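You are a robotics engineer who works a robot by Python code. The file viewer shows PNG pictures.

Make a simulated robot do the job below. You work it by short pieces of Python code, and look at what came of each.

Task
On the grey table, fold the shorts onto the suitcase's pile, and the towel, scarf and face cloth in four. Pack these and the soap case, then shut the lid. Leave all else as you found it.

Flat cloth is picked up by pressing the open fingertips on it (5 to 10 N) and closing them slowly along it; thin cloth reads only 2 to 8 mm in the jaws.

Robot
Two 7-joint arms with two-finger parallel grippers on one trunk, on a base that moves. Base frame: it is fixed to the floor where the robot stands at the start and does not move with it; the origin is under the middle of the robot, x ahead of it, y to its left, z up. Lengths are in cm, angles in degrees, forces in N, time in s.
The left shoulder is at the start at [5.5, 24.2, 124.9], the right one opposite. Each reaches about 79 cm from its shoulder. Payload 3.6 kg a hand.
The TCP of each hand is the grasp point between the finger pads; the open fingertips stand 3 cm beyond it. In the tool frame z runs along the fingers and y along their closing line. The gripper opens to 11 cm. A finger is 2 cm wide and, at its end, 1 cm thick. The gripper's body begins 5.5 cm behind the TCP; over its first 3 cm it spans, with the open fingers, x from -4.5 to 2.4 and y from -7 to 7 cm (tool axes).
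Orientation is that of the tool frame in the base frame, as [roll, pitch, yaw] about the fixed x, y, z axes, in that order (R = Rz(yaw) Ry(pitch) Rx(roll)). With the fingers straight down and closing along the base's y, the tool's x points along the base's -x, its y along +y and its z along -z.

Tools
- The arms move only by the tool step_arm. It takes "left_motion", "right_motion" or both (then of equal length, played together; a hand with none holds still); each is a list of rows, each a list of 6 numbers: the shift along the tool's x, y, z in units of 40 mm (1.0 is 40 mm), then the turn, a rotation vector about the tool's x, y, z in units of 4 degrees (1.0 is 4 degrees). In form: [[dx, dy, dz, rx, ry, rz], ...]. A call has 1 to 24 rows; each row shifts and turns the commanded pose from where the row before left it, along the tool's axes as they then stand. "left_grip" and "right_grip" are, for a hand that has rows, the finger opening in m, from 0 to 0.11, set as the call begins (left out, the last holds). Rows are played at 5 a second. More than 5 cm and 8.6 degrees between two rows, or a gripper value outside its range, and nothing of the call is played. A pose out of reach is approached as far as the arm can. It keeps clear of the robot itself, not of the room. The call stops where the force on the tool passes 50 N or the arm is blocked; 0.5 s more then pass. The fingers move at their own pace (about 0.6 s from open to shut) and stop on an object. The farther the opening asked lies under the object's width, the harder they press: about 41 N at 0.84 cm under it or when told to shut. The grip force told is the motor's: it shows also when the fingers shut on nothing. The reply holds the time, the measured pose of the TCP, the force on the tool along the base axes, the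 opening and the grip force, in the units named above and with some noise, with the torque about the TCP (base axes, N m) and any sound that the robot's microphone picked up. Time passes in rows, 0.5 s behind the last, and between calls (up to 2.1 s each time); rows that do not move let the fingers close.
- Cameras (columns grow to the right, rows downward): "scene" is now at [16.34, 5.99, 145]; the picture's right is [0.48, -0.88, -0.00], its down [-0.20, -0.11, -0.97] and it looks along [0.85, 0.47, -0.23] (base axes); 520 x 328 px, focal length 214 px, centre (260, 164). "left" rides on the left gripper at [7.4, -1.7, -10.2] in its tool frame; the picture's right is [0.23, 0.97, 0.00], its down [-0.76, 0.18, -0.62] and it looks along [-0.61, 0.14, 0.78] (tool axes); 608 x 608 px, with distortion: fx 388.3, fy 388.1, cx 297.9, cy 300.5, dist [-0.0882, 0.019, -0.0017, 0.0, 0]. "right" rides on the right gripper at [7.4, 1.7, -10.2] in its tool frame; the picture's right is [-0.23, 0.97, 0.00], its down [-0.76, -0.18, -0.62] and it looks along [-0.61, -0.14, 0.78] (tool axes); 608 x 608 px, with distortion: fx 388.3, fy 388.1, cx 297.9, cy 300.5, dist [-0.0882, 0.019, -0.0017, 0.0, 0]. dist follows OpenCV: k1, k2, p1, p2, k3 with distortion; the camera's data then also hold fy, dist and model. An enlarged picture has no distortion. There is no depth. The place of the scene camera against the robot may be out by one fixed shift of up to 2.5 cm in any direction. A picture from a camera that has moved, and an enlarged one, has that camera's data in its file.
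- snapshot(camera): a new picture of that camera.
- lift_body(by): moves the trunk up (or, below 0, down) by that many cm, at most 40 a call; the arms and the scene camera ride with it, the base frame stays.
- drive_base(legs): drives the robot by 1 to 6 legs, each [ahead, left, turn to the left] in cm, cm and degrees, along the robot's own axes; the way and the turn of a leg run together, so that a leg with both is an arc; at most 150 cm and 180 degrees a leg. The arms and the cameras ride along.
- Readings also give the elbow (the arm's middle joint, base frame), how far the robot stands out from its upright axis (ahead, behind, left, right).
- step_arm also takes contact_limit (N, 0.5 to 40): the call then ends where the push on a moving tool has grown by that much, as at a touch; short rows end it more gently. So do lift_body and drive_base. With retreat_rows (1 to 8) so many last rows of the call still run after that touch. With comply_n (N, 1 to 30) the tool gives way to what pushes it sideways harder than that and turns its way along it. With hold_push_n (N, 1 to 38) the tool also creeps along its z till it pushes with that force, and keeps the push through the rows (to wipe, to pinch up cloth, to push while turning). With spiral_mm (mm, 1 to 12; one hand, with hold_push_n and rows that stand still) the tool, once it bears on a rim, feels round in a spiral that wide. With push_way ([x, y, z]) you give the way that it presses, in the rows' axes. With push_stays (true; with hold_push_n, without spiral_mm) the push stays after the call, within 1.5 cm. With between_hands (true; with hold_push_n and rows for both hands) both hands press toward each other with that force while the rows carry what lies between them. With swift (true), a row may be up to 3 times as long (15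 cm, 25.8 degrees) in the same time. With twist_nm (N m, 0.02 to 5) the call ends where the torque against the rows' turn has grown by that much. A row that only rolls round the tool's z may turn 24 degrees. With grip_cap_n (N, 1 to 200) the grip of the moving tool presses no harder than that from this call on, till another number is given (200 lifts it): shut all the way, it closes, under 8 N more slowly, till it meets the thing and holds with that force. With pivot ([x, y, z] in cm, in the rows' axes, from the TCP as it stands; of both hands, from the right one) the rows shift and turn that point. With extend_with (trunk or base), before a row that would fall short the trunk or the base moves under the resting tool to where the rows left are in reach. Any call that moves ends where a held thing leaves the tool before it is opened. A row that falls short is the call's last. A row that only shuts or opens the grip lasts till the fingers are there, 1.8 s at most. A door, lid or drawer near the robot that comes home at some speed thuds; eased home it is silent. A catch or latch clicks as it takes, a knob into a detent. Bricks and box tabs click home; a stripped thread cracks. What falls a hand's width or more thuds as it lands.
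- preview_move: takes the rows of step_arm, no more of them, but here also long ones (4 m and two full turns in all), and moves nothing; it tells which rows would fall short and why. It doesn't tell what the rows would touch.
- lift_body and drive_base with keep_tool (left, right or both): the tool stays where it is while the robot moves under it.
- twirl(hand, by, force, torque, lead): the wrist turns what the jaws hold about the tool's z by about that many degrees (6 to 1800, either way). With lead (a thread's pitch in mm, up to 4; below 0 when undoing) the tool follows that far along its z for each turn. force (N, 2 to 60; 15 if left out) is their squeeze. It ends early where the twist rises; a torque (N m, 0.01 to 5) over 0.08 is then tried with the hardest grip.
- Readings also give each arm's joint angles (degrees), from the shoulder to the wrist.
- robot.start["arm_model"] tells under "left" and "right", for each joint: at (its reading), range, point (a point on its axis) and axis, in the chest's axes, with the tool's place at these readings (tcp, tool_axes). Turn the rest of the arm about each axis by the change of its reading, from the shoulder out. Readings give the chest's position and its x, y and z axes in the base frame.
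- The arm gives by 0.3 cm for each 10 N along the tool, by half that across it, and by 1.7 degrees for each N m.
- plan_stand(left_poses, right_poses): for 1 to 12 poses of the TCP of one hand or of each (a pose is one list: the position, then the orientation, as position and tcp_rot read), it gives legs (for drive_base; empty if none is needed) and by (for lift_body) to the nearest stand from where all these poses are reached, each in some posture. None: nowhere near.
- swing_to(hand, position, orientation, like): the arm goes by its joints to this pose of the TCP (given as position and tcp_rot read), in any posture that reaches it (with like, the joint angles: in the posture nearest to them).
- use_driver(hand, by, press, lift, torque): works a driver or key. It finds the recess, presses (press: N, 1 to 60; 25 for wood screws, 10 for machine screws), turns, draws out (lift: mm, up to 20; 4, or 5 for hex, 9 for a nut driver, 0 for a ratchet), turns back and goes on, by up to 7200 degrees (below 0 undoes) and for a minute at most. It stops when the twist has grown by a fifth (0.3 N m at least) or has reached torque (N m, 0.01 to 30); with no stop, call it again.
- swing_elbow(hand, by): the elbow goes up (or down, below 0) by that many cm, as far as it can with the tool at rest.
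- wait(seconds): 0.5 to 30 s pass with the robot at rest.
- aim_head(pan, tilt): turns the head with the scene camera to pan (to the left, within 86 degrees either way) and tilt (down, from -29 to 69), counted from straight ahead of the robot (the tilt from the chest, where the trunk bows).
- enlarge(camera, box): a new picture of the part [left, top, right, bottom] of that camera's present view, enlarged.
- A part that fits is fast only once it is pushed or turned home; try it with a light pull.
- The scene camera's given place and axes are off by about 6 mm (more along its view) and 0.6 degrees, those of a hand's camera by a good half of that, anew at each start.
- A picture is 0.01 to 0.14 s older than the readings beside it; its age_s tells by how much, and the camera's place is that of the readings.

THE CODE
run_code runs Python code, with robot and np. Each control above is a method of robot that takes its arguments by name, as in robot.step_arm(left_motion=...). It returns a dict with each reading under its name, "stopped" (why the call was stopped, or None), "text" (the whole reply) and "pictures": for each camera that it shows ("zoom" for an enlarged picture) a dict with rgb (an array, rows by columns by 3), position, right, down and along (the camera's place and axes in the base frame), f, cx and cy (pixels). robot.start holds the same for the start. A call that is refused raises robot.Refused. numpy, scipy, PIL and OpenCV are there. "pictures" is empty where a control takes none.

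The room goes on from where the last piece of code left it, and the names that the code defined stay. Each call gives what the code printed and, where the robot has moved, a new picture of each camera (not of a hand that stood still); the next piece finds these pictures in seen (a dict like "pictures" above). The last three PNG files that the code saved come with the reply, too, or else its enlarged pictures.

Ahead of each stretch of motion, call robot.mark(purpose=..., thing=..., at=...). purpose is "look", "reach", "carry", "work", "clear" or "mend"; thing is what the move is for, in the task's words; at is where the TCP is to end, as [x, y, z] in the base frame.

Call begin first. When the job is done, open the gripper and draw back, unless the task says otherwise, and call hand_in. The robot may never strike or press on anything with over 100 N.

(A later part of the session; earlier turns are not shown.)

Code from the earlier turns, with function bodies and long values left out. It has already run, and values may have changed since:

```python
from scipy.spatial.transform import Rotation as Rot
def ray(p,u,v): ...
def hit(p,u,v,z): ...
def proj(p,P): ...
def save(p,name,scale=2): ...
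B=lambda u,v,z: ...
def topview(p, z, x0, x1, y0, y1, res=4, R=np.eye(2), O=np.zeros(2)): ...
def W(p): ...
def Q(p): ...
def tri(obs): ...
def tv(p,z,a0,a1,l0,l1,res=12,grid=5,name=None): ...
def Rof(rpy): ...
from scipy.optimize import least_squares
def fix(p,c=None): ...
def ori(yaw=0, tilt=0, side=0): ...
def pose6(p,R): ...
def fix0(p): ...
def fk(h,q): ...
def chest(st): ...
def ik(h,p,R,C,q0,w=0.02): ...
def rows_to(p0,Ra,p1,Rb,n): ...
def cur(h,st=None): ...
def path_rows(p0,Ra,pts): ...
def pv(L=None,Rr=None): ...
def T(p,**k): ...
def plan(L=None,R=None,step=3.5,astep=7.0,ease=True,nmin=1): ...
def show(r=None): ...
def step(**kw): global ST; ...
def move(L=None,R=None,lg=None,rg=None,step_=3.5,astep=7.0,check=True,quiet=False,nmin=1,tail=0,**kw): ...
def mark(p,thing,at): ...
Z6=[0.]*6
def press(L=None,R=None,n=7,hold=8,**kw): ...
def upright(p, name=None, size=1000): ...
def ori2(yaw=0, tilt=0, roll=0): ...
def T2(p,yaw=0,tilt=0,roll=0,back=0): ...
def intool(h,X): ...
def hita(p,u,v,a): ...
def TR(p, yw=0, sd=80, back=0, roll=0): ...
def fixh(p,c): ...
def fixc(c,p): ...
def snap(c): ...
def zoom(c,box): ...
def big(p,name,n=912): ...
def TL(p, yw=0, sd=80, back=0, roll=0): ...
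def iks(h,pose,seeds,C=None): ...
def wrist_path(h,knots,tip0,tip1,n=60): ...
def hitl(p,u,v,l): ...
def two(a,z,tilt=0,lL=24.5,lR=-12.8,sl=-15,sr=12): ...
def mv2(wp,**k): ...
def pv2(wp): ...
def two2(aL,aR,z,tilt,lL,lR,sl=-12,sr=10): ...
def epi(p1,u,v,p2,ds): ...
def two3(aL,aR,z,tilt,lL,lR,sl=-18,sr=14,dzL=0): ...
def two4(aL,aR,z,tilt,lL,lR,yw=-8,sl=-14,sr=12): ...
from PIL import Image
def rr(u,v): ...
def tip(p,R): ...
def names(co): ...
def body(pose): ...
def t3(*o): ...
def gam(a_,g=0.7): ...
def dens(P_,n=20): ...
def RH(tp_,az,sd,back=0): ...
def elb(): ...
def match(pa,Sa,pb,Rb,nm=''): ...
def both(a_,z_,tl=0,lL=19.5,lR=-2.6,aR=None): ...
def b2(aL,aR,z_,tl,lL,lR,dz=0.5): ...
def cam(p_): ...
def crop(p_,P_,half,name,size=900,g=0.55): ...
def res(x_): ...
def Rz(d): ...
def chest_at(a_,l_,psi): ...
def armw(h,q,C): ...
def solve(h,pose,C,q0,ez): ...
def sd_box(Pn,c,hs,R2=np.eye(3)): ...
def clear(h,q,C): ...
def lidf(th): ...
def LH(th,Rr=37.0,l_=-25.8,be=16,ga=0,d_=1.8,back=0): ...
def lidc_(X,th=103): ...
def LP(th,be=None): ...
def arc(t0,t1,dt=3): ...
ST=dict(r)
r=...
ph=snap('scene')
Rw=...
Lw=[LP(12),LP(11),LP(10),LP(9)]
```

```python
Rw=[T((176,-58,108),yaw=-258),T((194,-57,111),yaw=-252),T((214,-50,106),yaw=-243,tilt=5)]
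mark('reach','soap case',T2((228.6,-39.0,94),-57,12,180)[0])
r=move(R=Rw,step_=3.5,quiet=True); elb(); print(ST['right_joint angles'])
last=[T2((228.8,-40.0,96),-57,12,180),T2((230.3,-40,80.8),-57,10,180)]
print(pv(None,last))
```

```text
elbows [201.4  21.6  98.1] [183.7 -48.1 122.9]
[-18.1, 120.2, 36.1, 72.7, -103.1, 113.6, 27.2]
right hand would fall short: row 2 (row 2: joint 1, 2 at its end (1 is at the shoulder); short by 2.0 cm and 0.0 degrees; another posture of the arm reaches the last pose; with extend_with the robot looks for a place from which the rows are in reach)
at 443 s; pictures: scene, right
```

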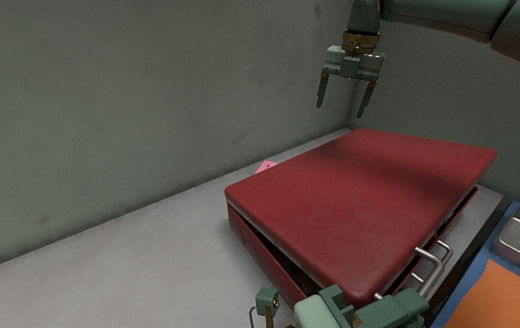

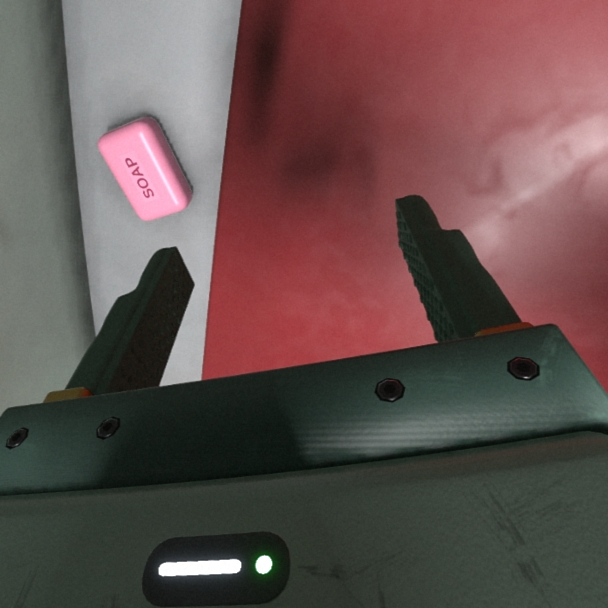

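```python
pr=snap('right'); prz=zoom('right',[60,90,260,290]); tv(prz,82.6,216,242,-52,-28,res=36,grid=2,name='t0.png')
print('lid back edge',[np.round(Q(hit(pr,u,v,92.0)),1) for u,v in ((239,20),(222,180),(204,370))])
Cn=chest(ST); rngR=np.array(robot.start['arm_model']['right']['range']); qn=np.array(ST['right_joint angles'])
def solveR(pose,q0,C=None):
    C=C or Cn
    def f(q):
        p_,R2,J,_=armw('right',q,C); return np.r_[p_-pose[0],20*Rot.from_matrix(R2.T@pose[1]).as_rotvec(),0.002*(q-q0)]
    s_=least_squares(f,np.clip(q0,rngR[:,0]+1,rngR[:,1]-1),bounds=(rngR[:,0],rngR[:,1])); return s_.x,np.linalg.norm(s_.fun[:6])
def lean(tp_,psi,lx,ly):
    M=T(tp_,yaw=psi)[1]@Rot.from_euler('y',lx,degrees=True).as_matrix()@Rot.from_euler('x',ly,degrees=True).as_matrix()
    return (tip(tp_,M),M)
def vis(pose):
    p_,M=pose
    return np.array([p_+M@np.array(v) for v in [(xx,yy,zz) for xx in(-2.6,2.6) for yy in(-7,7) for zz in(-5.5,-8,-11)]+[(-4.7,yy,zz) for yy in(-2.3,2.3) for zz in(-6,-10.5)]+[(xx,yy,zz) for xx in (6,10.5) for yy in(-0.5,4) for zz in (-9,-14)]])
for psi,lxs,lys in ((-237,(-10,0,10,20),(-12,-6,0,6,12)),(-222,(-10,0,10),(-12,-6,6,12)),(-147,(-20,-15,-10,10,15,20),(-8,0,8))):
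    for lx in lxs:
        for ly in lys:
            P_=lean((230.3,-40,81.0),psi,lx,ly)
            if P_[1][0,2]<0.1: continue
            q,e=solveR(P_,np.r_[-50,140,30,30,-100,90,27-(psi+243)]); V=vis(P_); V=V[V[:,2]<93.5]
            print(psi,lx,ly,'err',round(e,2),np.round(q),'amin',V[:,0].min().round(1),'amax',vis(P_)[:,0].max().round(1))
```

```text
lid back edge [array([219.9, -55.8,  92. ]), array([219.5, -45.6,  92. ]), array([218.8, -24.3,  92. ])]
-237 0 12 err 0.0 [-66. 146.  35.  43. -55.  67.  29.] amin 220.7 amax 236.0
-237 10 6 err 0.0 [-66. 144.  46.  52. -84.  67.  48.] amin 221.1 amax 235.9
-237 10 12 err 0.0 [-66. 138.  50.  59. -86.  61.  51.] amin 219.6 amax 235.0
-237 20 0 err 0.0 [-65. 147.  44.  58. -99.  69.  62.] amin 220.5 amax 235.9
-237 20 6 err 0.0 [ -63.  142.   46.   64. -101.   62.   66.] amin 219.4 amax 235.0
-237 20 12 err 0.0 [ -63.  137.   48.   70. -104.   56.   70.] amin 218.5 amax 234.1
-222 0 12 err 0.59 [-66. 147.  32.  41. -49.  70.  10.] amin 221.8 amax 236.8
-222 10 6 err 0.0 [-66. 143.  46.  52. -81.  66.  31.] amin 221.7 amax 235.9
-222 10 12 err 0.0 [-66. 138.  49.  56. -78.  60.  30.] amin 220.3 amax 235.1
-147 10 -8 err 0.0 [-66. 141.  48.  54. -81.  64. -42.] amin 221.4 amax 238.4
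-147 10 0 err 0.29 [-66. 147.  35.  42. -56.  69. -60.] amin 222.7 amax 239.4
-147 15 -8 err 0.0 [-66. 137.  51.  59. -83.  59. -38.] amin 220.6 amax 237.4
-147 15 0 err 0.0 [-66. 143.  40.  47. -58.  64. -58.] amin 222.0 amax 238.4
-147 15 8 err 1.08 [-66. 147.  27.  39. -37.  71. -73.] amin 222.7 amax 239.4
-147 20 -8 err 0.0 [-66. 133.  52.  64. -82.  53. -36.] amin 219.7 amax 236.3
-147 20 0 err 0.0 [-66. 138.  45.  52. -60.  59. -56.] amin 220.4 amax 237.3
-147 20 8 err 0.39 [-66. 147.  22.  39. -26.  69. -79.] amin 221.9 amax 238.4
at 443 s; pictures: t0.png
```

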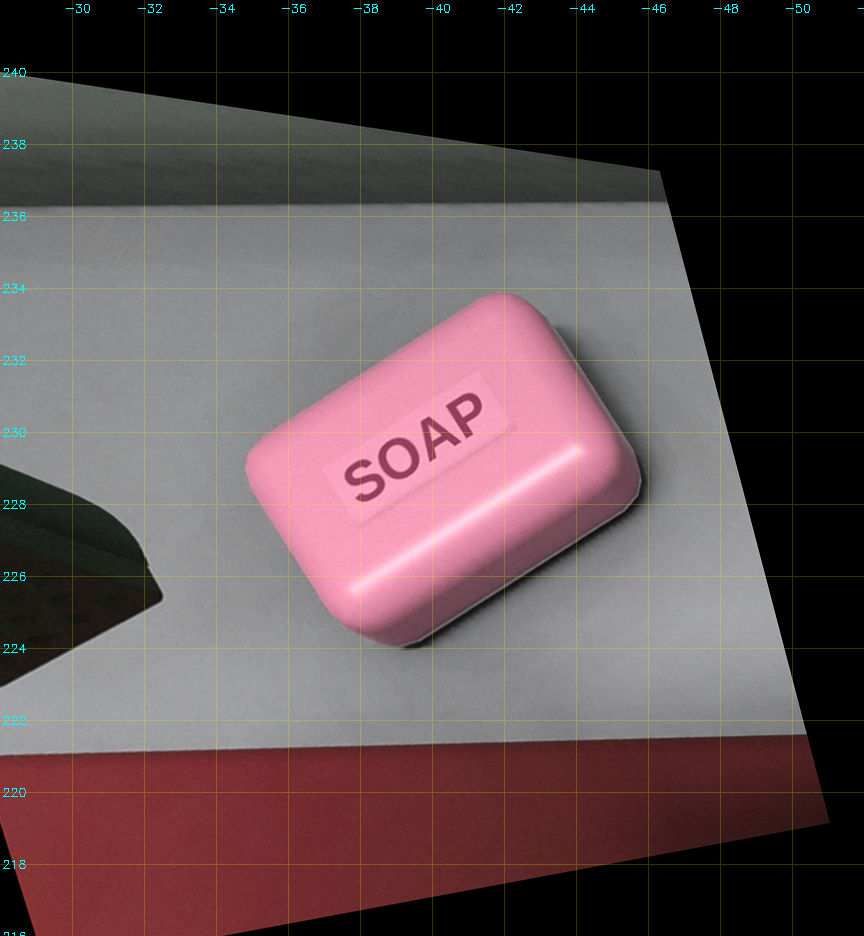

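```python
for psi,lx,ly in ((-236,10,0),(-234,10,3),(-234,12,2),(-232,10,5),(-236,14,0)):
    P_=lean((229.3,-40,81.0),psi,lx,ly); pre_=(P_[0]+np.array([0,0,10.]),P_[1])
    q,e=solveR(P_,np.r_[-50,140,30,30,-100,90,30]); V=vis(P_); V=V[V[:,2]<93.5]; J=armw('right',q,Cn)[2]
    print(psi,lx,ly,round(e,2),np.round(q),V[:,0].min().round(1),body(P_)[:,0].min().round(1),np.round(J[3],1),pv(None,[pre_,P_])[:150])
```

```text
-236 10 0 0.06 [-66. 147.  44.  50. -86.  74.  46.] 221.0 219.6 [199.8 -37.3 112.4] every row is in reach
-234 10 3 0.0 [-66. 144.  47.  54. -88.  71.  46.] 220.6 218.9 [198.9 -38.8 112.5] every row is in reach
-234 12 2 0.0 [-65. 144.  46.  56. -90.  70.  49.] 220.5 218.8 [199.  -38.7 112.8] every row is in reach
-232 10 5 0.0 [-65. 142.  48.  56. -87.  68.  45.] 220.4 218.5 [198.3 -39.7 112.6] every row is in reach
-236 14 0 0.0 [-65. 146.  45.  55. -92.  71.  53.] 220.6 219.0 [199.4 -37.9 112.9] every row is in reach
at 443 s; pictures: scene
```

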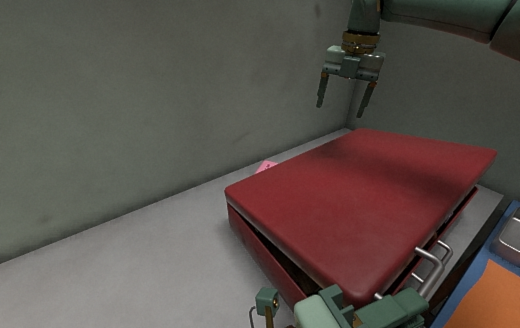

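```python
GS=lean((229.3,-40,81.0),-234,10,1)
up=lambda P_,dz,da=0,dl=0:(P_[0]+np.array([da,dl,dz]),P_[1])
mark('reach','soap case',GS[0])
r=move(R=[up(GS,15,-2.5,-1.5),up(GS,6.5)],rg=9.0,step_=2.5); elb()
pr=snap('right'); save(pr,'r0.png'); tv(pr,83.0,216,242,-52,-28,res=36,grid=2,name='t0.png')
```

```text
left tip [183.27 -25.71  99.39] z [-0.24 -0.97  0.06] y [0.22 0.   0.97] w 1.6 gf 1.8 F [-1.24 -0.97 -3.2 ] q [83.0, -3.5, -99.5, 117.0, -20.1, -20.3, 20.0]
right tip [229.36 -40.01  87.55] z [ 0.12 -0.13 -0.98] y [-0.81 -0.59 -0.02] w 8.98 gf 0.1 F [-0.06  0.64  0.1 ] q [-59.1, 143.5, 48.9, 54.2, -92.5, 81.9, 42.0]
["right joints allow a turn about the tool's z of: [130.0, -210.0]", 'stops so far: 1']
elbows [201.4  21.6  98.1] [198.5 -38.8 115.5]
at 446 s; pictures: scene, right, r0.png, t0.png
```

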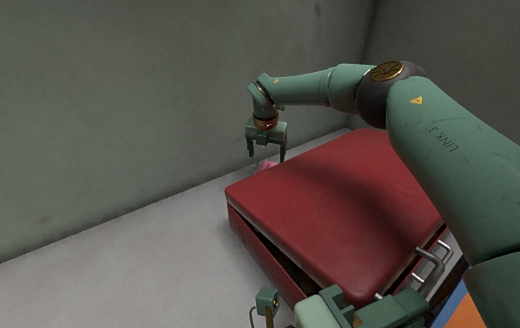

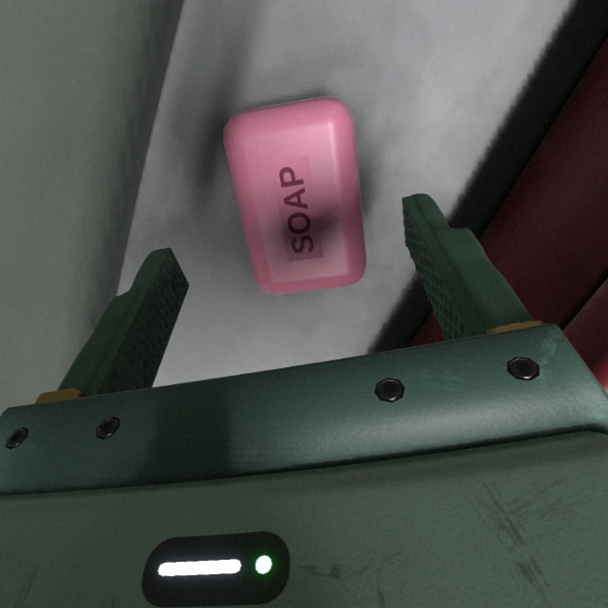

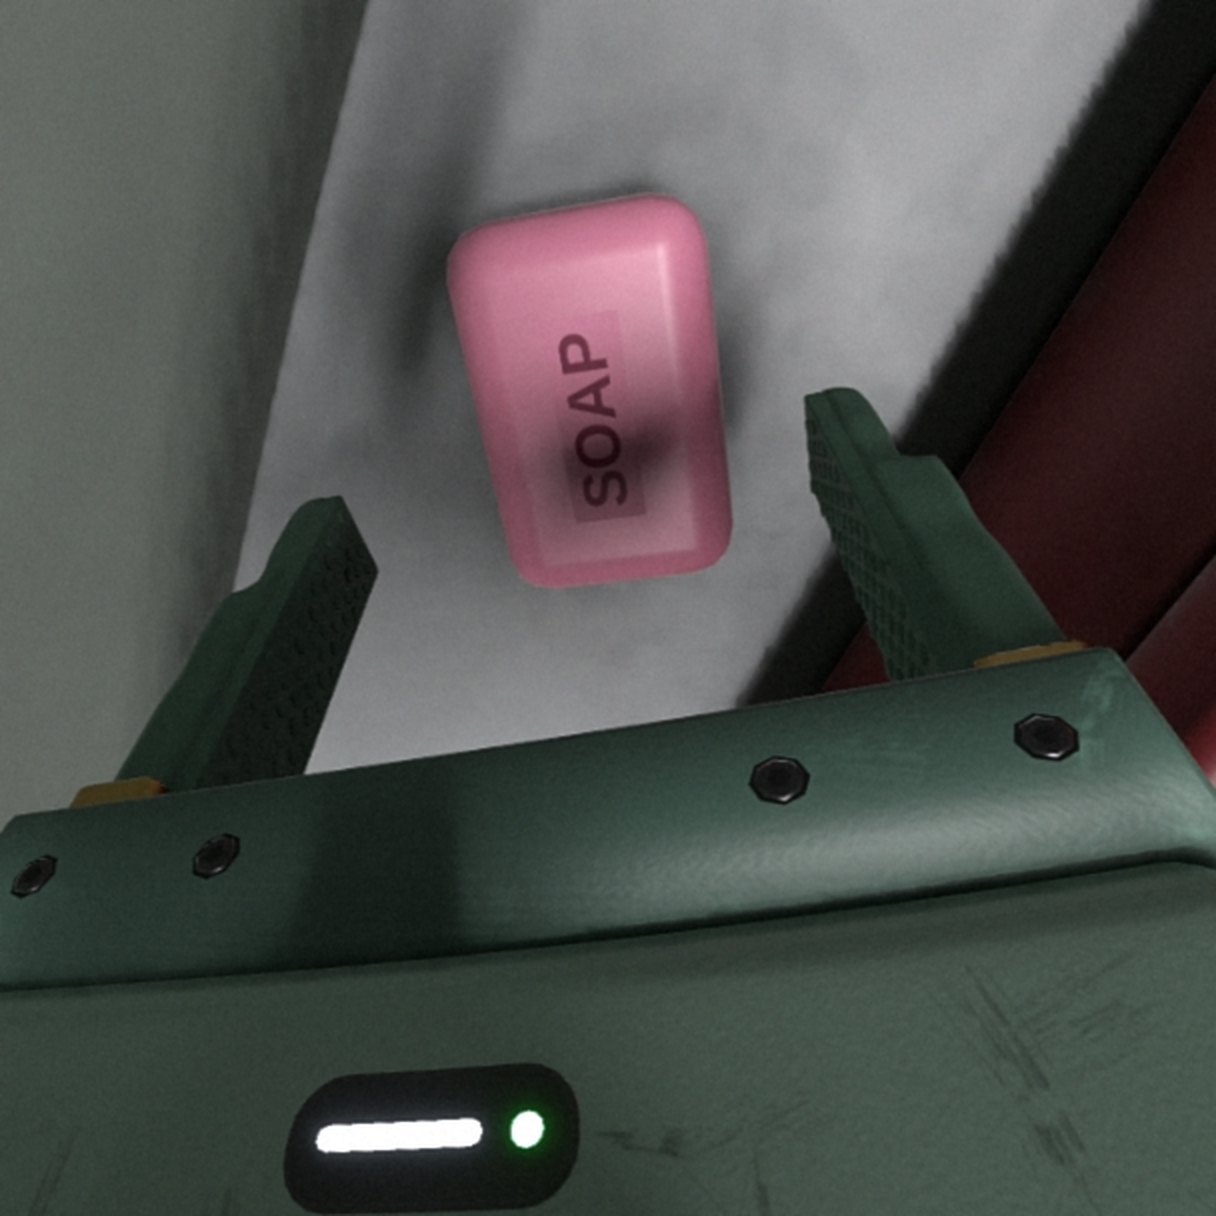

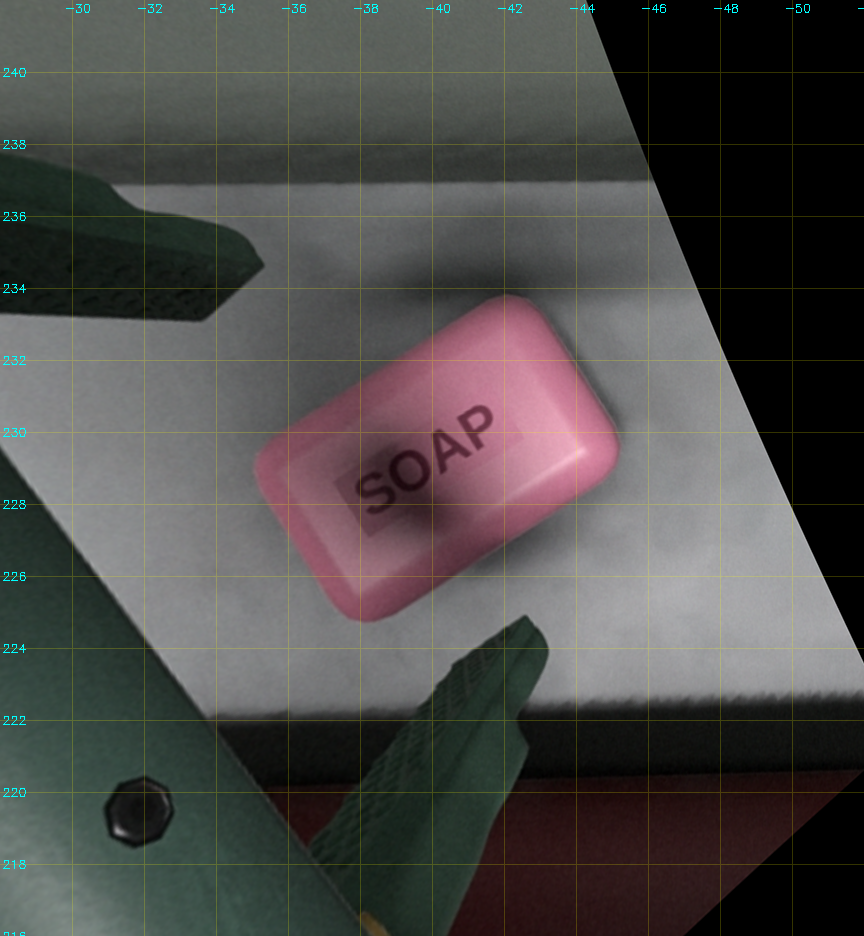

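```python
r=move(R=[GS],step_=1.2,contact_limit=6); elb()
if not r['stopped']:
    r=step(right_motion=[Z6]*4,right_grip=0.0,grip_cap_n=15); show()
pr=snap('right'); save(pr,'r0.png')
```

```text
left tip [183.27 -25.71  99.39] z [-0.24 -0.97  0.06] y [0.22 0.   0.97] w 1.6 gf 1.8 F [-0.86 -0.75 -3.5 ] q [83.1, -3.5, -99.5, 117.0, -20.1, -20.4, 20.0]
right tip [229.34 -40.    81.05] z [ 0.11 -0.14 -0.98] y [-0.81 -0.59 -0.01] w 8.98 gf 0.0 F [-0.    0.36  0.5 ] q [-66.3, 145.0, 47.7, 51.9, -89.6, 73.9, 45.1]
["right joints allow a turn about the tool's z of: [120.0, -210.0]", 'stops so far: 1']
elbows [201.5  21.6  98.1] [199.4 -38.1 112.2]
left tip [183.28 -25.7   99.39] z [-0.24 -0.97  0.06] y [0.22 0.   0.97] w 1.6 gf 1.6 F [-1.44 -0.73 -3.1 ] q [83.1, -3.5, -99.5, 117.0, -20.1, -20.4, 20.0]
right tip [229.35 -40.02  81.02] z [ 0.12 -0.14 -0.98] y [-0.81 -0.59 -0.01] w 6.26 gf 11.9 F [0.14 0.39 0.1 ] q [-66.3, 145.0, 47.6, 51.8, -89.3, 73.7, 45.0]
["right joints allow a turn about the tool's z of: [120.0, -210.0]", 'stops so far: 1']
at 452 s; pictures: scene, right, r0.png
```

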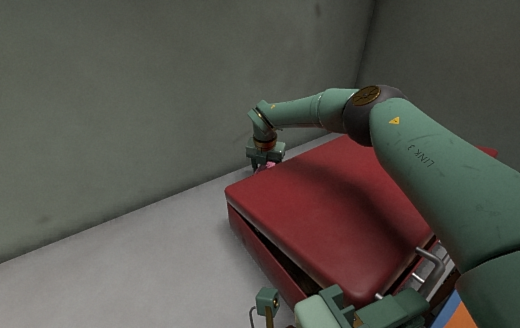

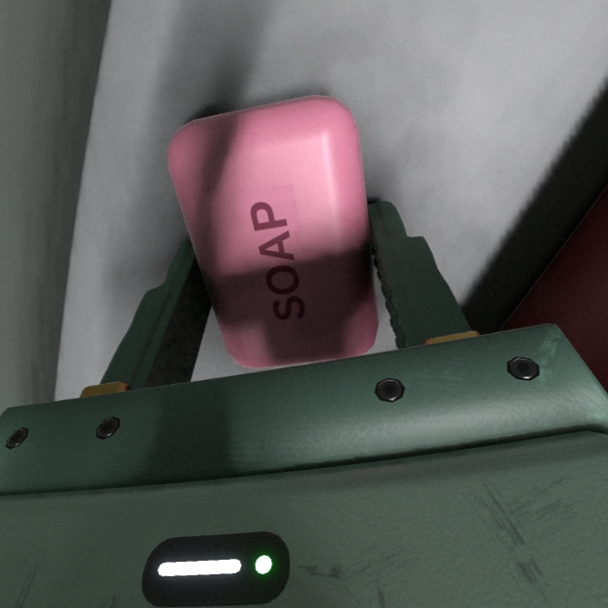

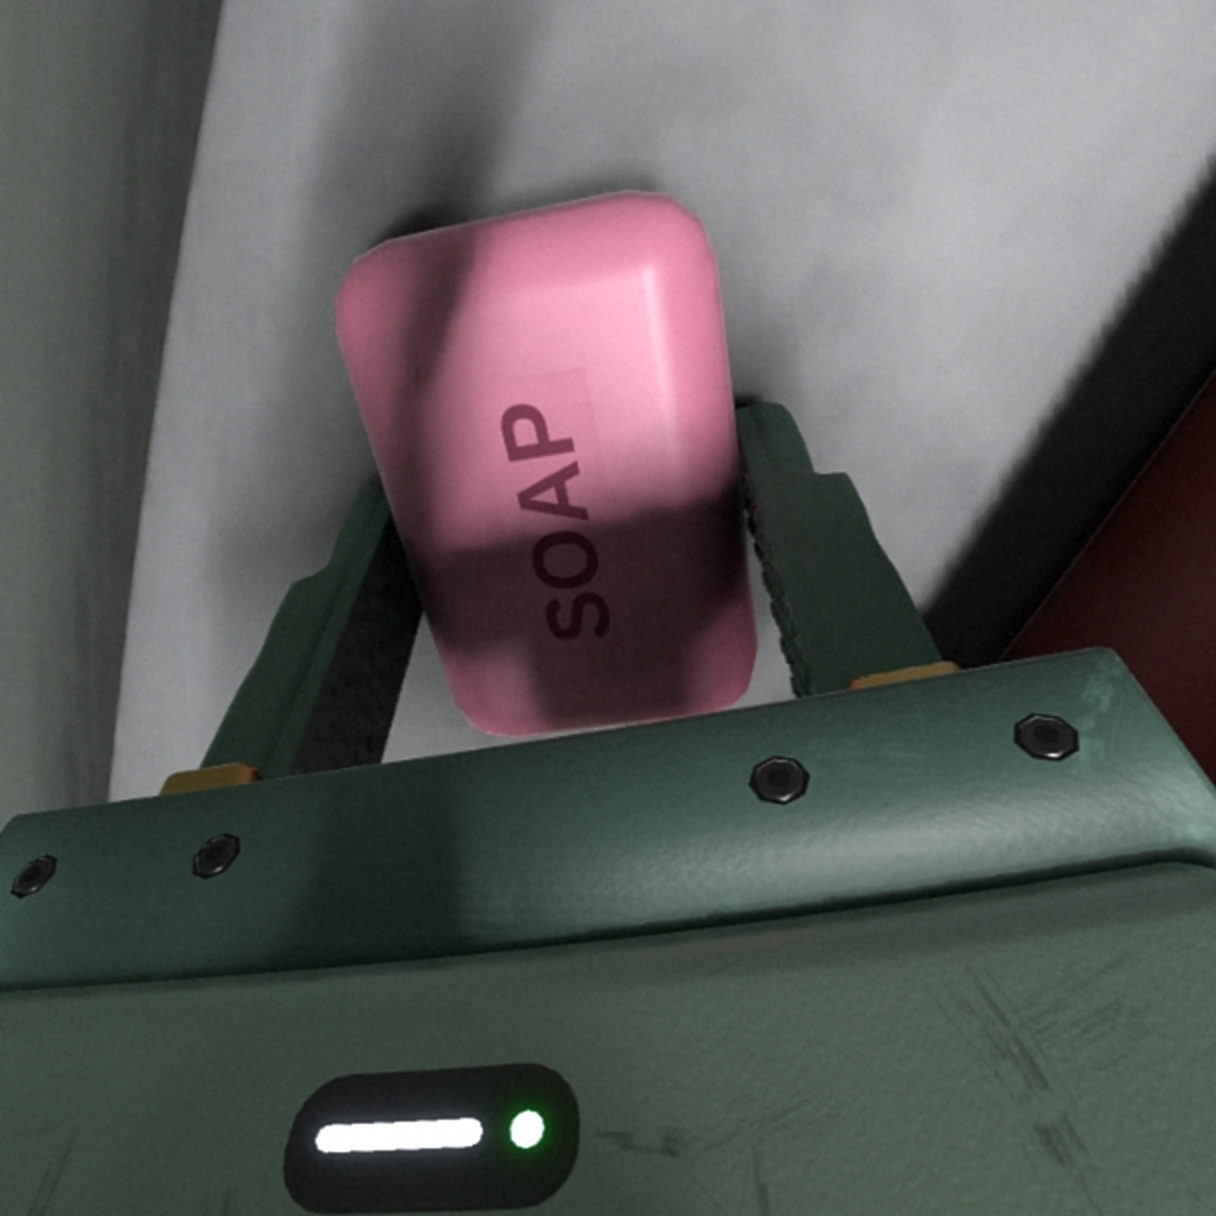

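```python
mark('carry','soap case',(175,-58,109))
r=move(R=[up(GS,5),up(GS,13),up(GS,19,-3,-1.5)],step_=2.0); elb()
if not r['stopped'] and r['right_gripper_width']>6:
    Rw=[lean((213,-50,106),-243,8,1),lean((194,-57,109),-253,5,1),lean((175,-58,107),-260,3,1)]
    r=move(R=Rw,step_=3.0); elb()
```

```text
left tip [183.28 -25.7   99.38] z [-0.24 -0.97  0.06] y [0.22 0.   0.97] w 1.6 gf 1.9 F [-0.94  0.02 -3.2 ] q [82.9, -3.4, -99.5, 116.9, -20.3, -20.2, 20.0]
right tip [226.28 -41.49 100.  ] z [ 0.11 -0.13 -0.99] y [-0.81 -0.59 -0.01] w 6.26 gf 12.4 F [ 0.14  0.75 -1.1 ] q [-41.1, 141.7, 41.3, 58.9, -91.4, 95.3, 33.4]
["right joints allow a turn about the tool's z of: [140.0, -200.0]", 'stops so far: 1']
elbows [201.4  21.6  98.1] [194.9 -39.8 122.6]
left tip [183.28 -25.67  99.37] z [-0.24 -0.97  0.05] y [ 0.22 -0.    0.97] w 1.6 gf 1.2 F [-0.45  0.41 -3.4 ] q [82.8, -3.4, -99.6, 116.9, -20.3, -20.2, 20.0]
right tip [174.94 -58.14 106.74] z [ 0.03 -0.05 -1.  ] y [-0.98 -0.17 -0.02] w 6.26 gf 12.1 F [-0.11  0.91 -1.  ] q [81.4, 144.7, -54.0, 108.1, -111.7, 127.1, 7.0]
["right joints allow a turn about the tool's z of: [180.0, -180.0]", 'stops so far: 1']
elbows [201.4  21.6  98.1] [150.9 -41.9 120.3]
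at 459 s; pictures: scene, right
```

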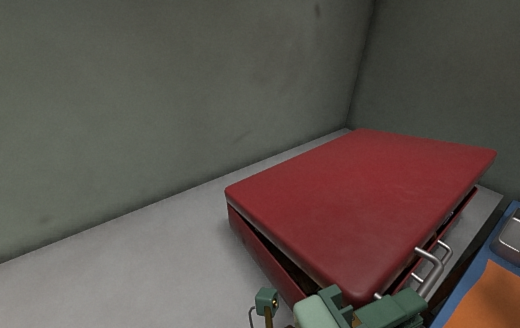

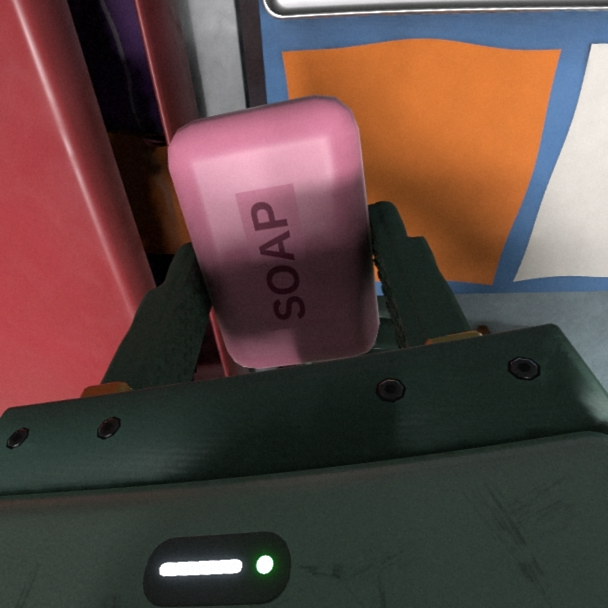

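```python
mark('work','lid',LP(88)[0])
r=move(L=arc(13,88,5),lg=2.1,step_=2.0,astep=4); elb()
ph=snap('scene'); save(ph,'s0.png')
```

```text
left tip [219.96 -25.04 127.03] z [ 0.19 -0.96  0.23] y [0.98 0.2  0.03] w 2.11 gf 0.1 F [0.53 0.25 0.2 ] q [117.2, -4.0, -85.9, 62.8, 29.8, 13.4, 64.6]
right tip [174.99 -58.12 106.75] z [ 0.03 -0.05 -1.  ] y [-0.98 -0.17 -0.02] w 6.26 gf 12.7 F [ 0.3   0.64 -1.  ] q [81.1, 144.6, -53.9, 108.1, -111.7, 127.1, 7.0]
["left joints allow a turn about the tool's z of: [310.0, -140.0]", 'stops so far: 1']
elbows [202.6  21.3 117.1] [151.  -42.  120.4]
at 465 s; pictures: scene, left, s0.png
```

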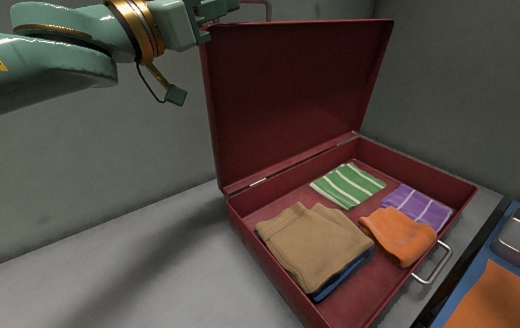

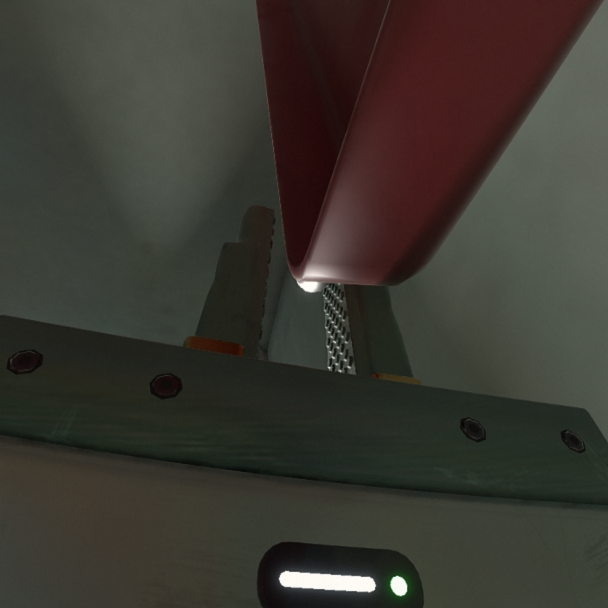

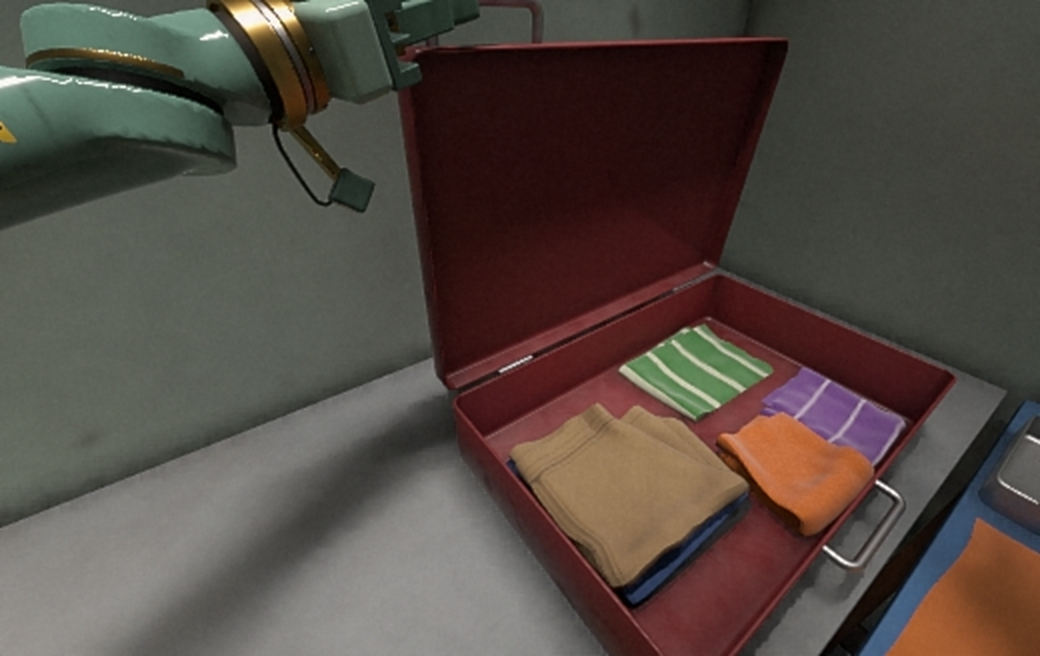

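```python
PS=lean((209.5,-58.3,82.0),-270,10,1)
Rw=[lean((188,-58,106),-263,5,1),lean((202,-58.3,100),-268,8,1),up(PS,9,-1),up(PS,3)]
print(pv(None,Rw+[PS]))
mark('carry','soap case',PS[0])
r=move(R=Rw,step_=2.5); elb()
pr=snap('right'); save(pr,'r0.png')
```

```text
every row is in reach
left tip [220.   -25.04 127.01] z [ 0.19 -0.96  0.23] y [0.98 0.2  0.03] w 2.11 gf 0.1 F [ 0.47  0.17 -0.3 ] q [117.4, -3.9, -85.9, 62.9, 29.8, 13.3, 64.7]
right tip [209.57 -58.26  85.  ] z [ 0.01 -0.17 -0.99] y [-1.   -0.01 -0.01] w 6.26 gf 12.5 F [ 0.28  0.42 -0.8 ] q [-30.8, 106.2, 26.0, 82.7, -110.6, 85.3, 68.2]
["right joints allow a turn about the tool's z of: [100.0, -240.0]", 'stops so far: 1']
elbows [202.6  21.3 117. ] [181.4 -51.6 114.8]
at 469 s; pictures: scene, right, r0.png
```

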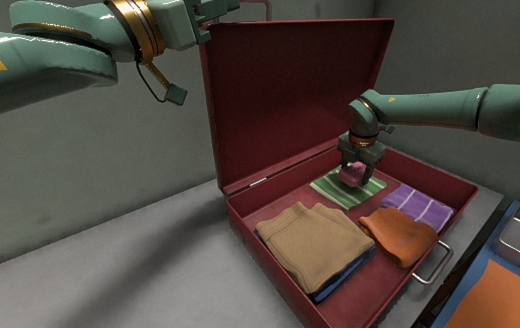

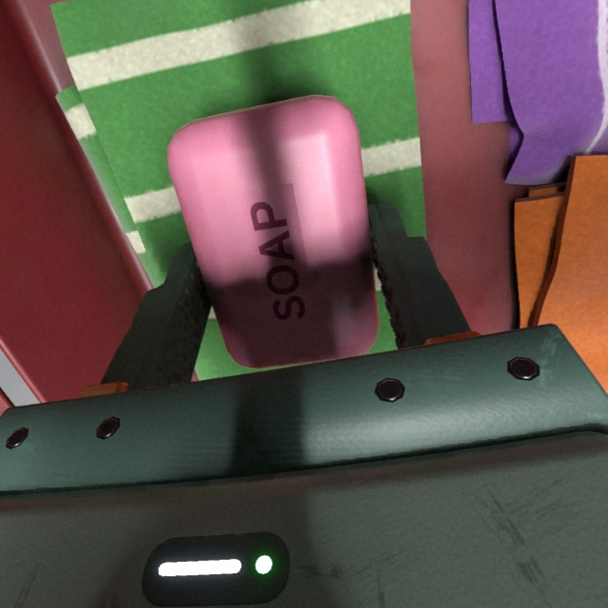

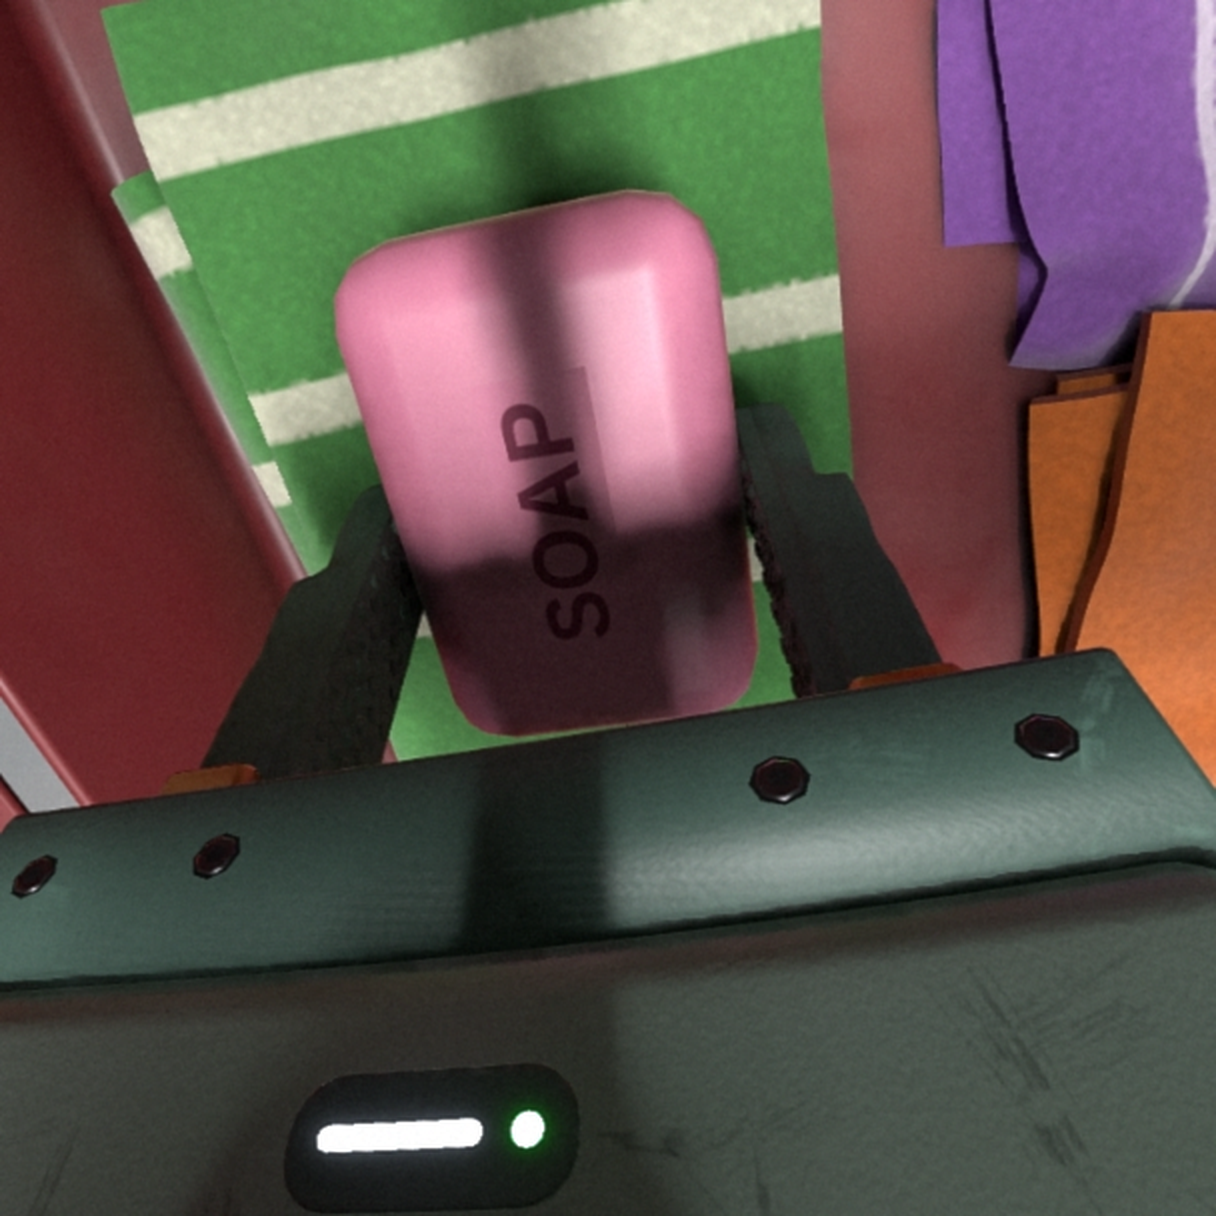

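```python
r=move(R=[PS],step_=0.4,contact_limit=3)
z_=cur('right')[0][2]; print(z_)
```

```text
left tip [220.01 -25.03 127.02] z [ 0.19 -0.96  0.23] y [0.98 0.2  0.03] w 2.11 gf 0.0 F [ 0.28  0.06 -0.2 ] q [117.4, -3.9, -85.9, 62.9, 29.8, 13.3, 64.7]
right tip [209.49 -58.23  82.04] z [ 0.02 -0.18 -0.98] y [-1.   -0.01 -0.02] w 6.26 gf 12.1 F [ 0.22  1.05 -0.4 ] q [-36.1, 106.4, 26.6, 82.6, -108.9, 79.0, 71.7]
["right joints allow a turn about the tool's z of: [100.0, -240.0]", 'stops so far: 1']
84.99
at 472 s; pictures: scene, right
```

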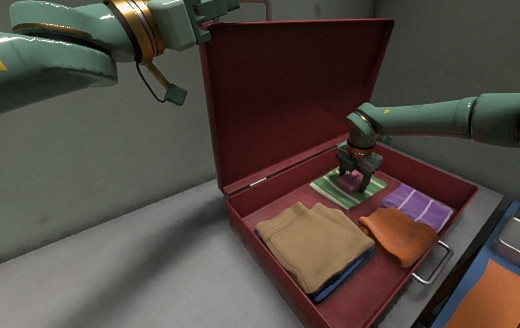

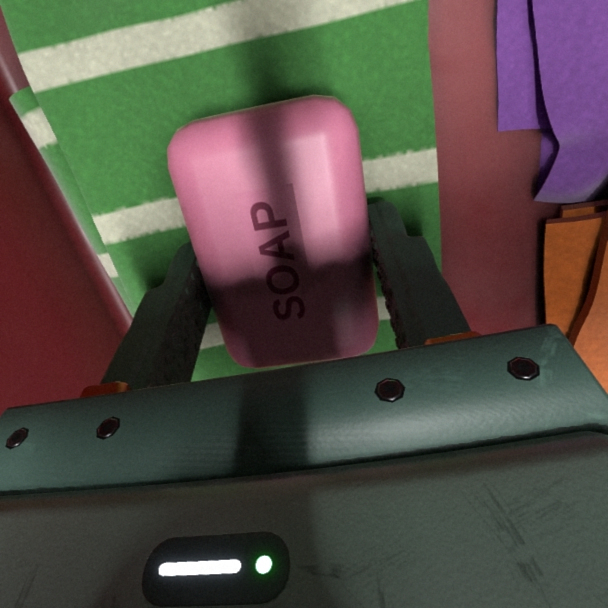

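```python
r=move(R=[up(PS,-0.6)],step_=0.2,contact_limit=2)
if r['stopped'] or r['right_ft_force'][2]>0:
    mark('clear','soap case',(175,-58,107))
    pc,Rc=cur('right')
    r=step(right_motion=[Z6]*2,right_grip=0.08)
    r=move(R=[(pc+np.array([0,0.5,5]),Rc),lean((205,-58,95),-269,8,1),lean((199,-56,101),-266,4,0)],step_=2.5); elb()
    pr=snap('right'); save(pr,'r0.png')
    ph=snap('scene'); c_=proj(ph,W(np.array([202,-47,83.])))
    phz=zoom('scene',[int(c_[0]-125),int(c_[1]-79),int(c_[0]+125),int(c_[1]+79)]); Image.fromarray(gam(phz['rgb'],0.85)).resize((1300,820),Image.LANCZOS).save('z1.png')
```

```text
left tip [220.01 -25.02 127.01] z [ 0.19 -0.96  0.23] y [0.98 0.2  0.03] w 2.11 gf 0.8 F [ 0.44  0.31 -0.3 ] q [117.4, -4.0, -85.9, 62.8, 29.8, 13.3, 64.7]
right tip [209.46 -58.24  81.98] z [ 0.02 -0.18 -0.98] y [-1.   -0.01 -0.02] w 6.26 gf 11.5 F [0.39 0.58 0.8 ] q [-36.3, 106.6, 26.5, 82.5, -108.7, 78.9, 71.8]
STOPPED stopped in row 3 (right hand): the force on the tool changed by as much as was asked; the commanded pose now lies on the row's line, as far along as the tool got
["right joints allow a turn about the tool's z of: [100.0, -240.0]", 'stops so far: 1', "stopped in row 3 (right hand): the force on the tool changed by as much as was asked; the commanded pose now lies on the row's line, as far along as the tool got"]
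left tip [219.99 -25.02 127.02] z [ 0.19 -0.96  0.23] y [0.98 0.2  0.03] w 2.11 gf 0.4 F [0.36 0.36 0.1 ] q [117.7, -3.9, -85.8, 62.9, 29.7, 13.1, 65.1]
right tip [198.98 -56.02 100.97] z [ 0.01 -0.07 -1.  ] y [-1.   -0.07 -0.01] w 7.96 gf 0.3 F [0.39 0.58 0.1 ] q [49.5, 106.5, -24.3, 98.3, -122.2, 123.8, 43.4]
["right joints allow a turn about the tool's z of: [140.0, -220.0]", 'stops so far: 1']
elbows [202.6  21.3 117. ] [170.4 -52.2 117.1]
at 476 s; pictures: scene, right, r0.png, z1.png
```

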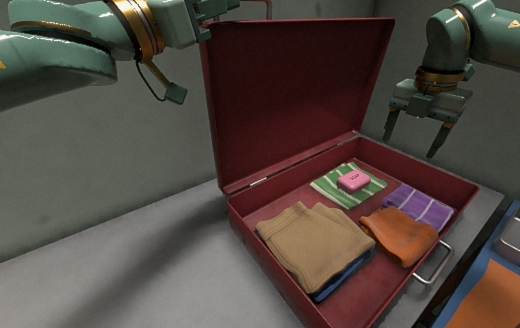

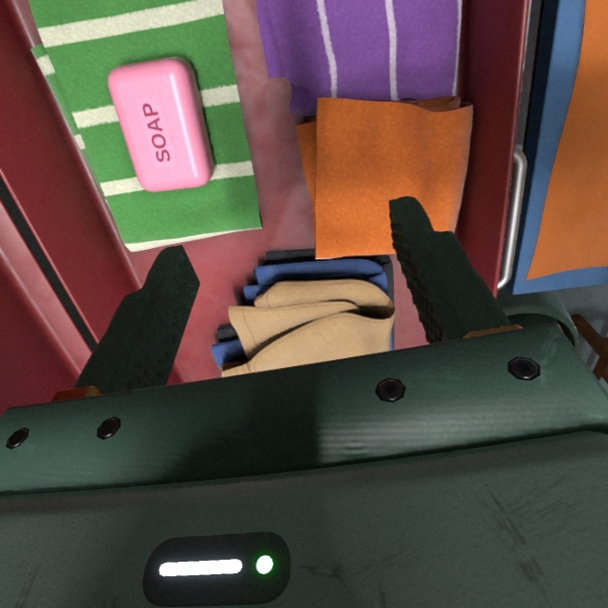

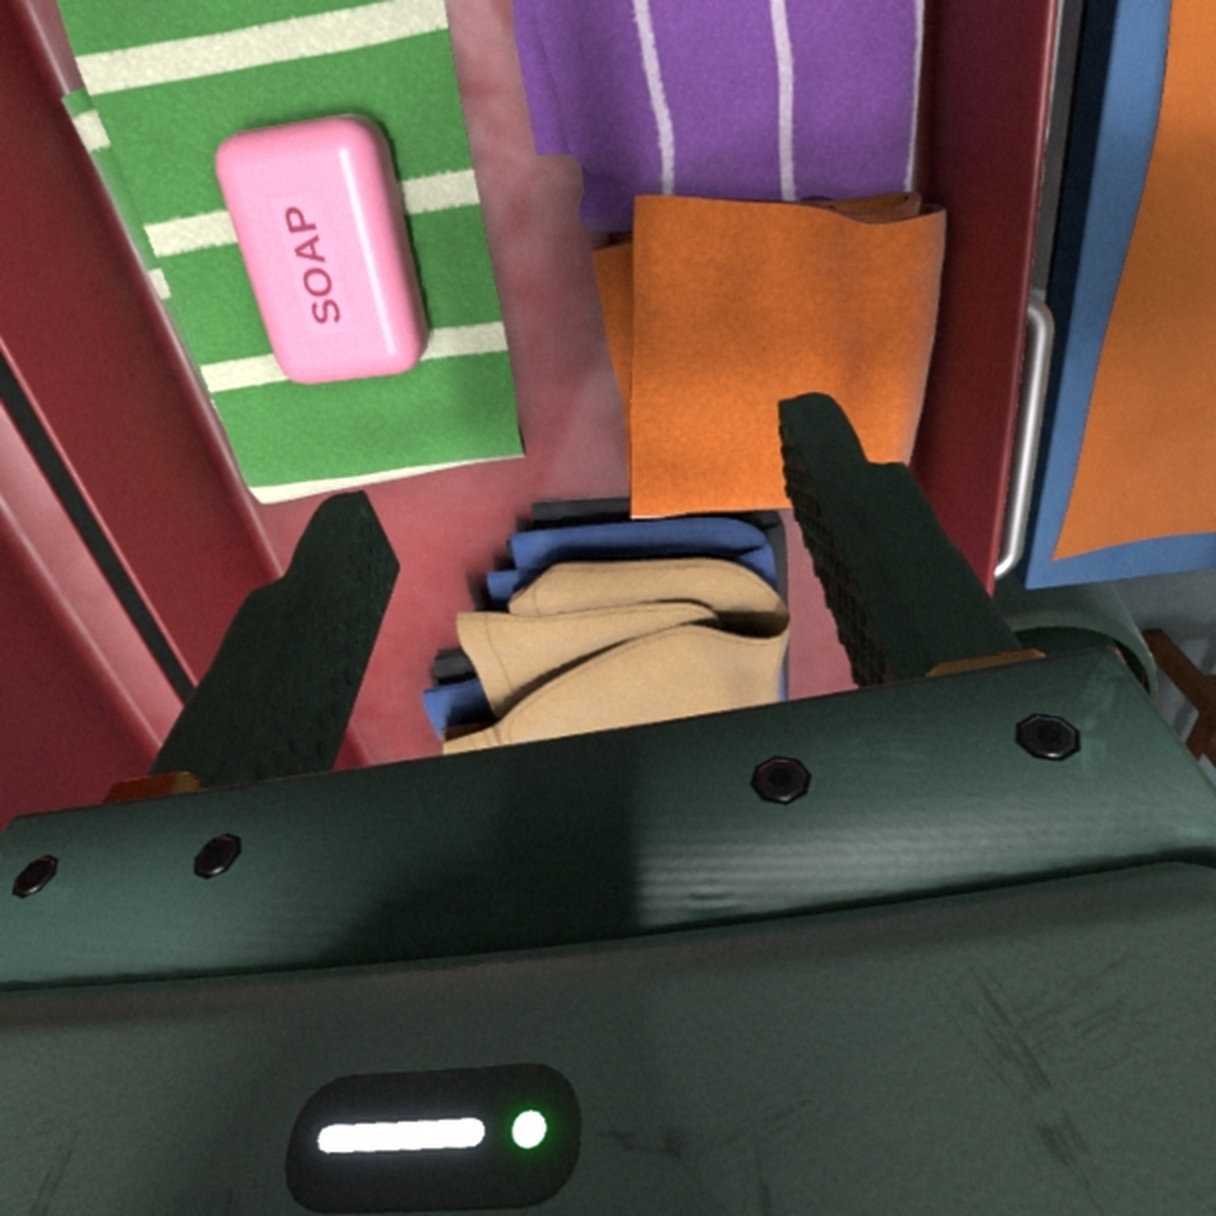

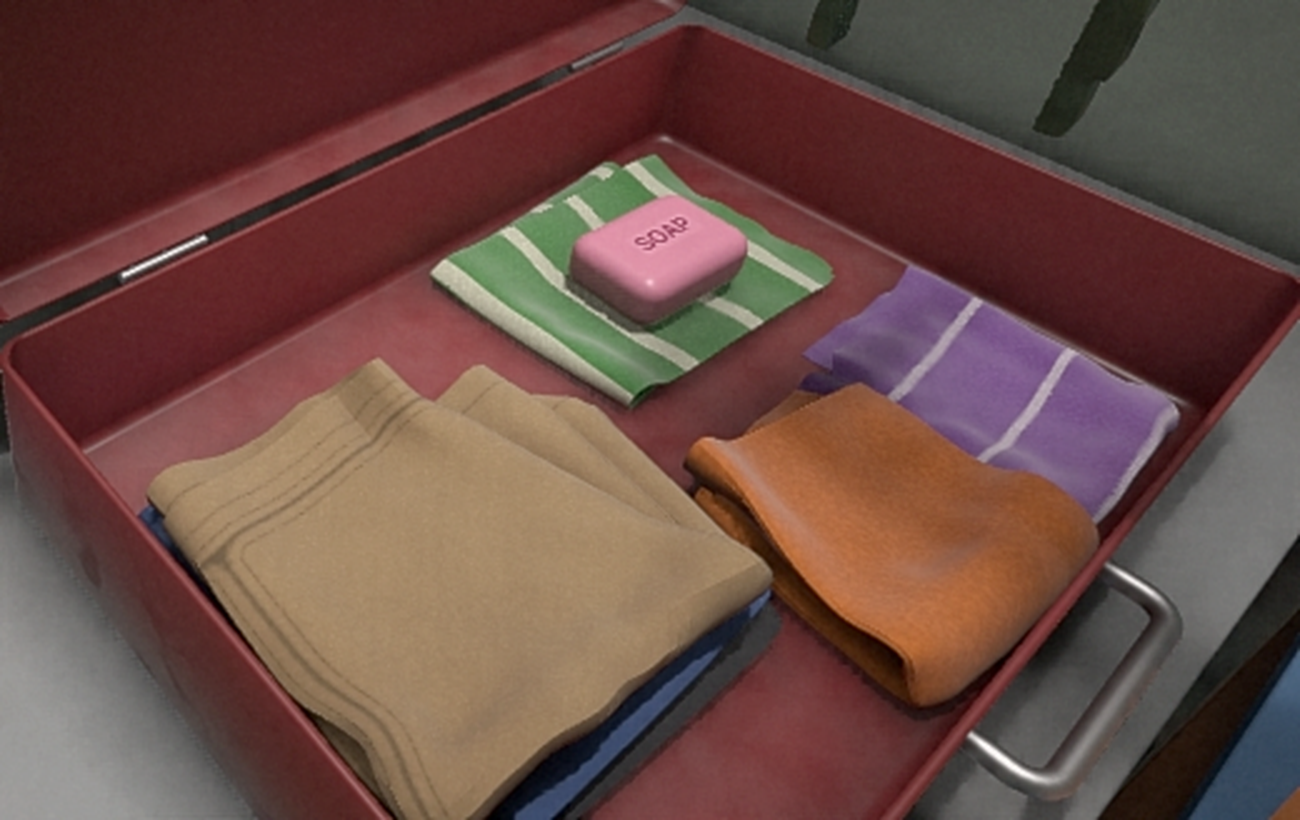

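```python
for nm,(s_,r_) in dict(farR=((862,383),(636,195)),farL=((692,447),(632,517)),lowR=((797,391),(594,250)),foldR=((1096,535),(945,212)),bumpR=((1020,474),(885,222)),soap=((662,235),(312,265)),scarfc=((805,354),(537,155))).items():
    print(nm,t3((phz,s_[0]/2.5,s_[1]/2.5),(pr,r_[0]/2,r_[1]/2)))
prz=zoom('right',[270,70,500,300]); Image.fromarray(gam(prz['rgb'],0.85)).resize((912,912),Image.LANCZOS).save('r1.png')
c_=proj(ph,W(np.array([193,-51,82.])))
phz2=zoom('scene',[int(c_[0]-55),int(c_[1]-35),int(c_[0]+55),int(c_[1]+35)]); Image.fromarray(gam(phz2['rgb'],0.8)).resize((1040,656),Image.LANCZOS).save('z1.png')
```

```text
farR (array([197.23, -58.66,  82.1 ]), [0.2, 0.2])
farL (array([199.08, -45.89,  83.94]), [0.22, 0.22])
lowR (array([199.21, -56.71,  80.93]), [0.24, 0.24])
foldR (array([186.11, -56.69,  83.37]), [0.32, 0.32])
bumpR (array([189.04, -56.67,  84.28]), [0.77, 0.77])
soap (array([209.65, -58.43,  83.89]), [0.13, 0.13])
scarfc (array([200.82, -60.49,  80.25]), [0.15, 0.15])
at 476 s; pictures: r1.png, z1.png
```

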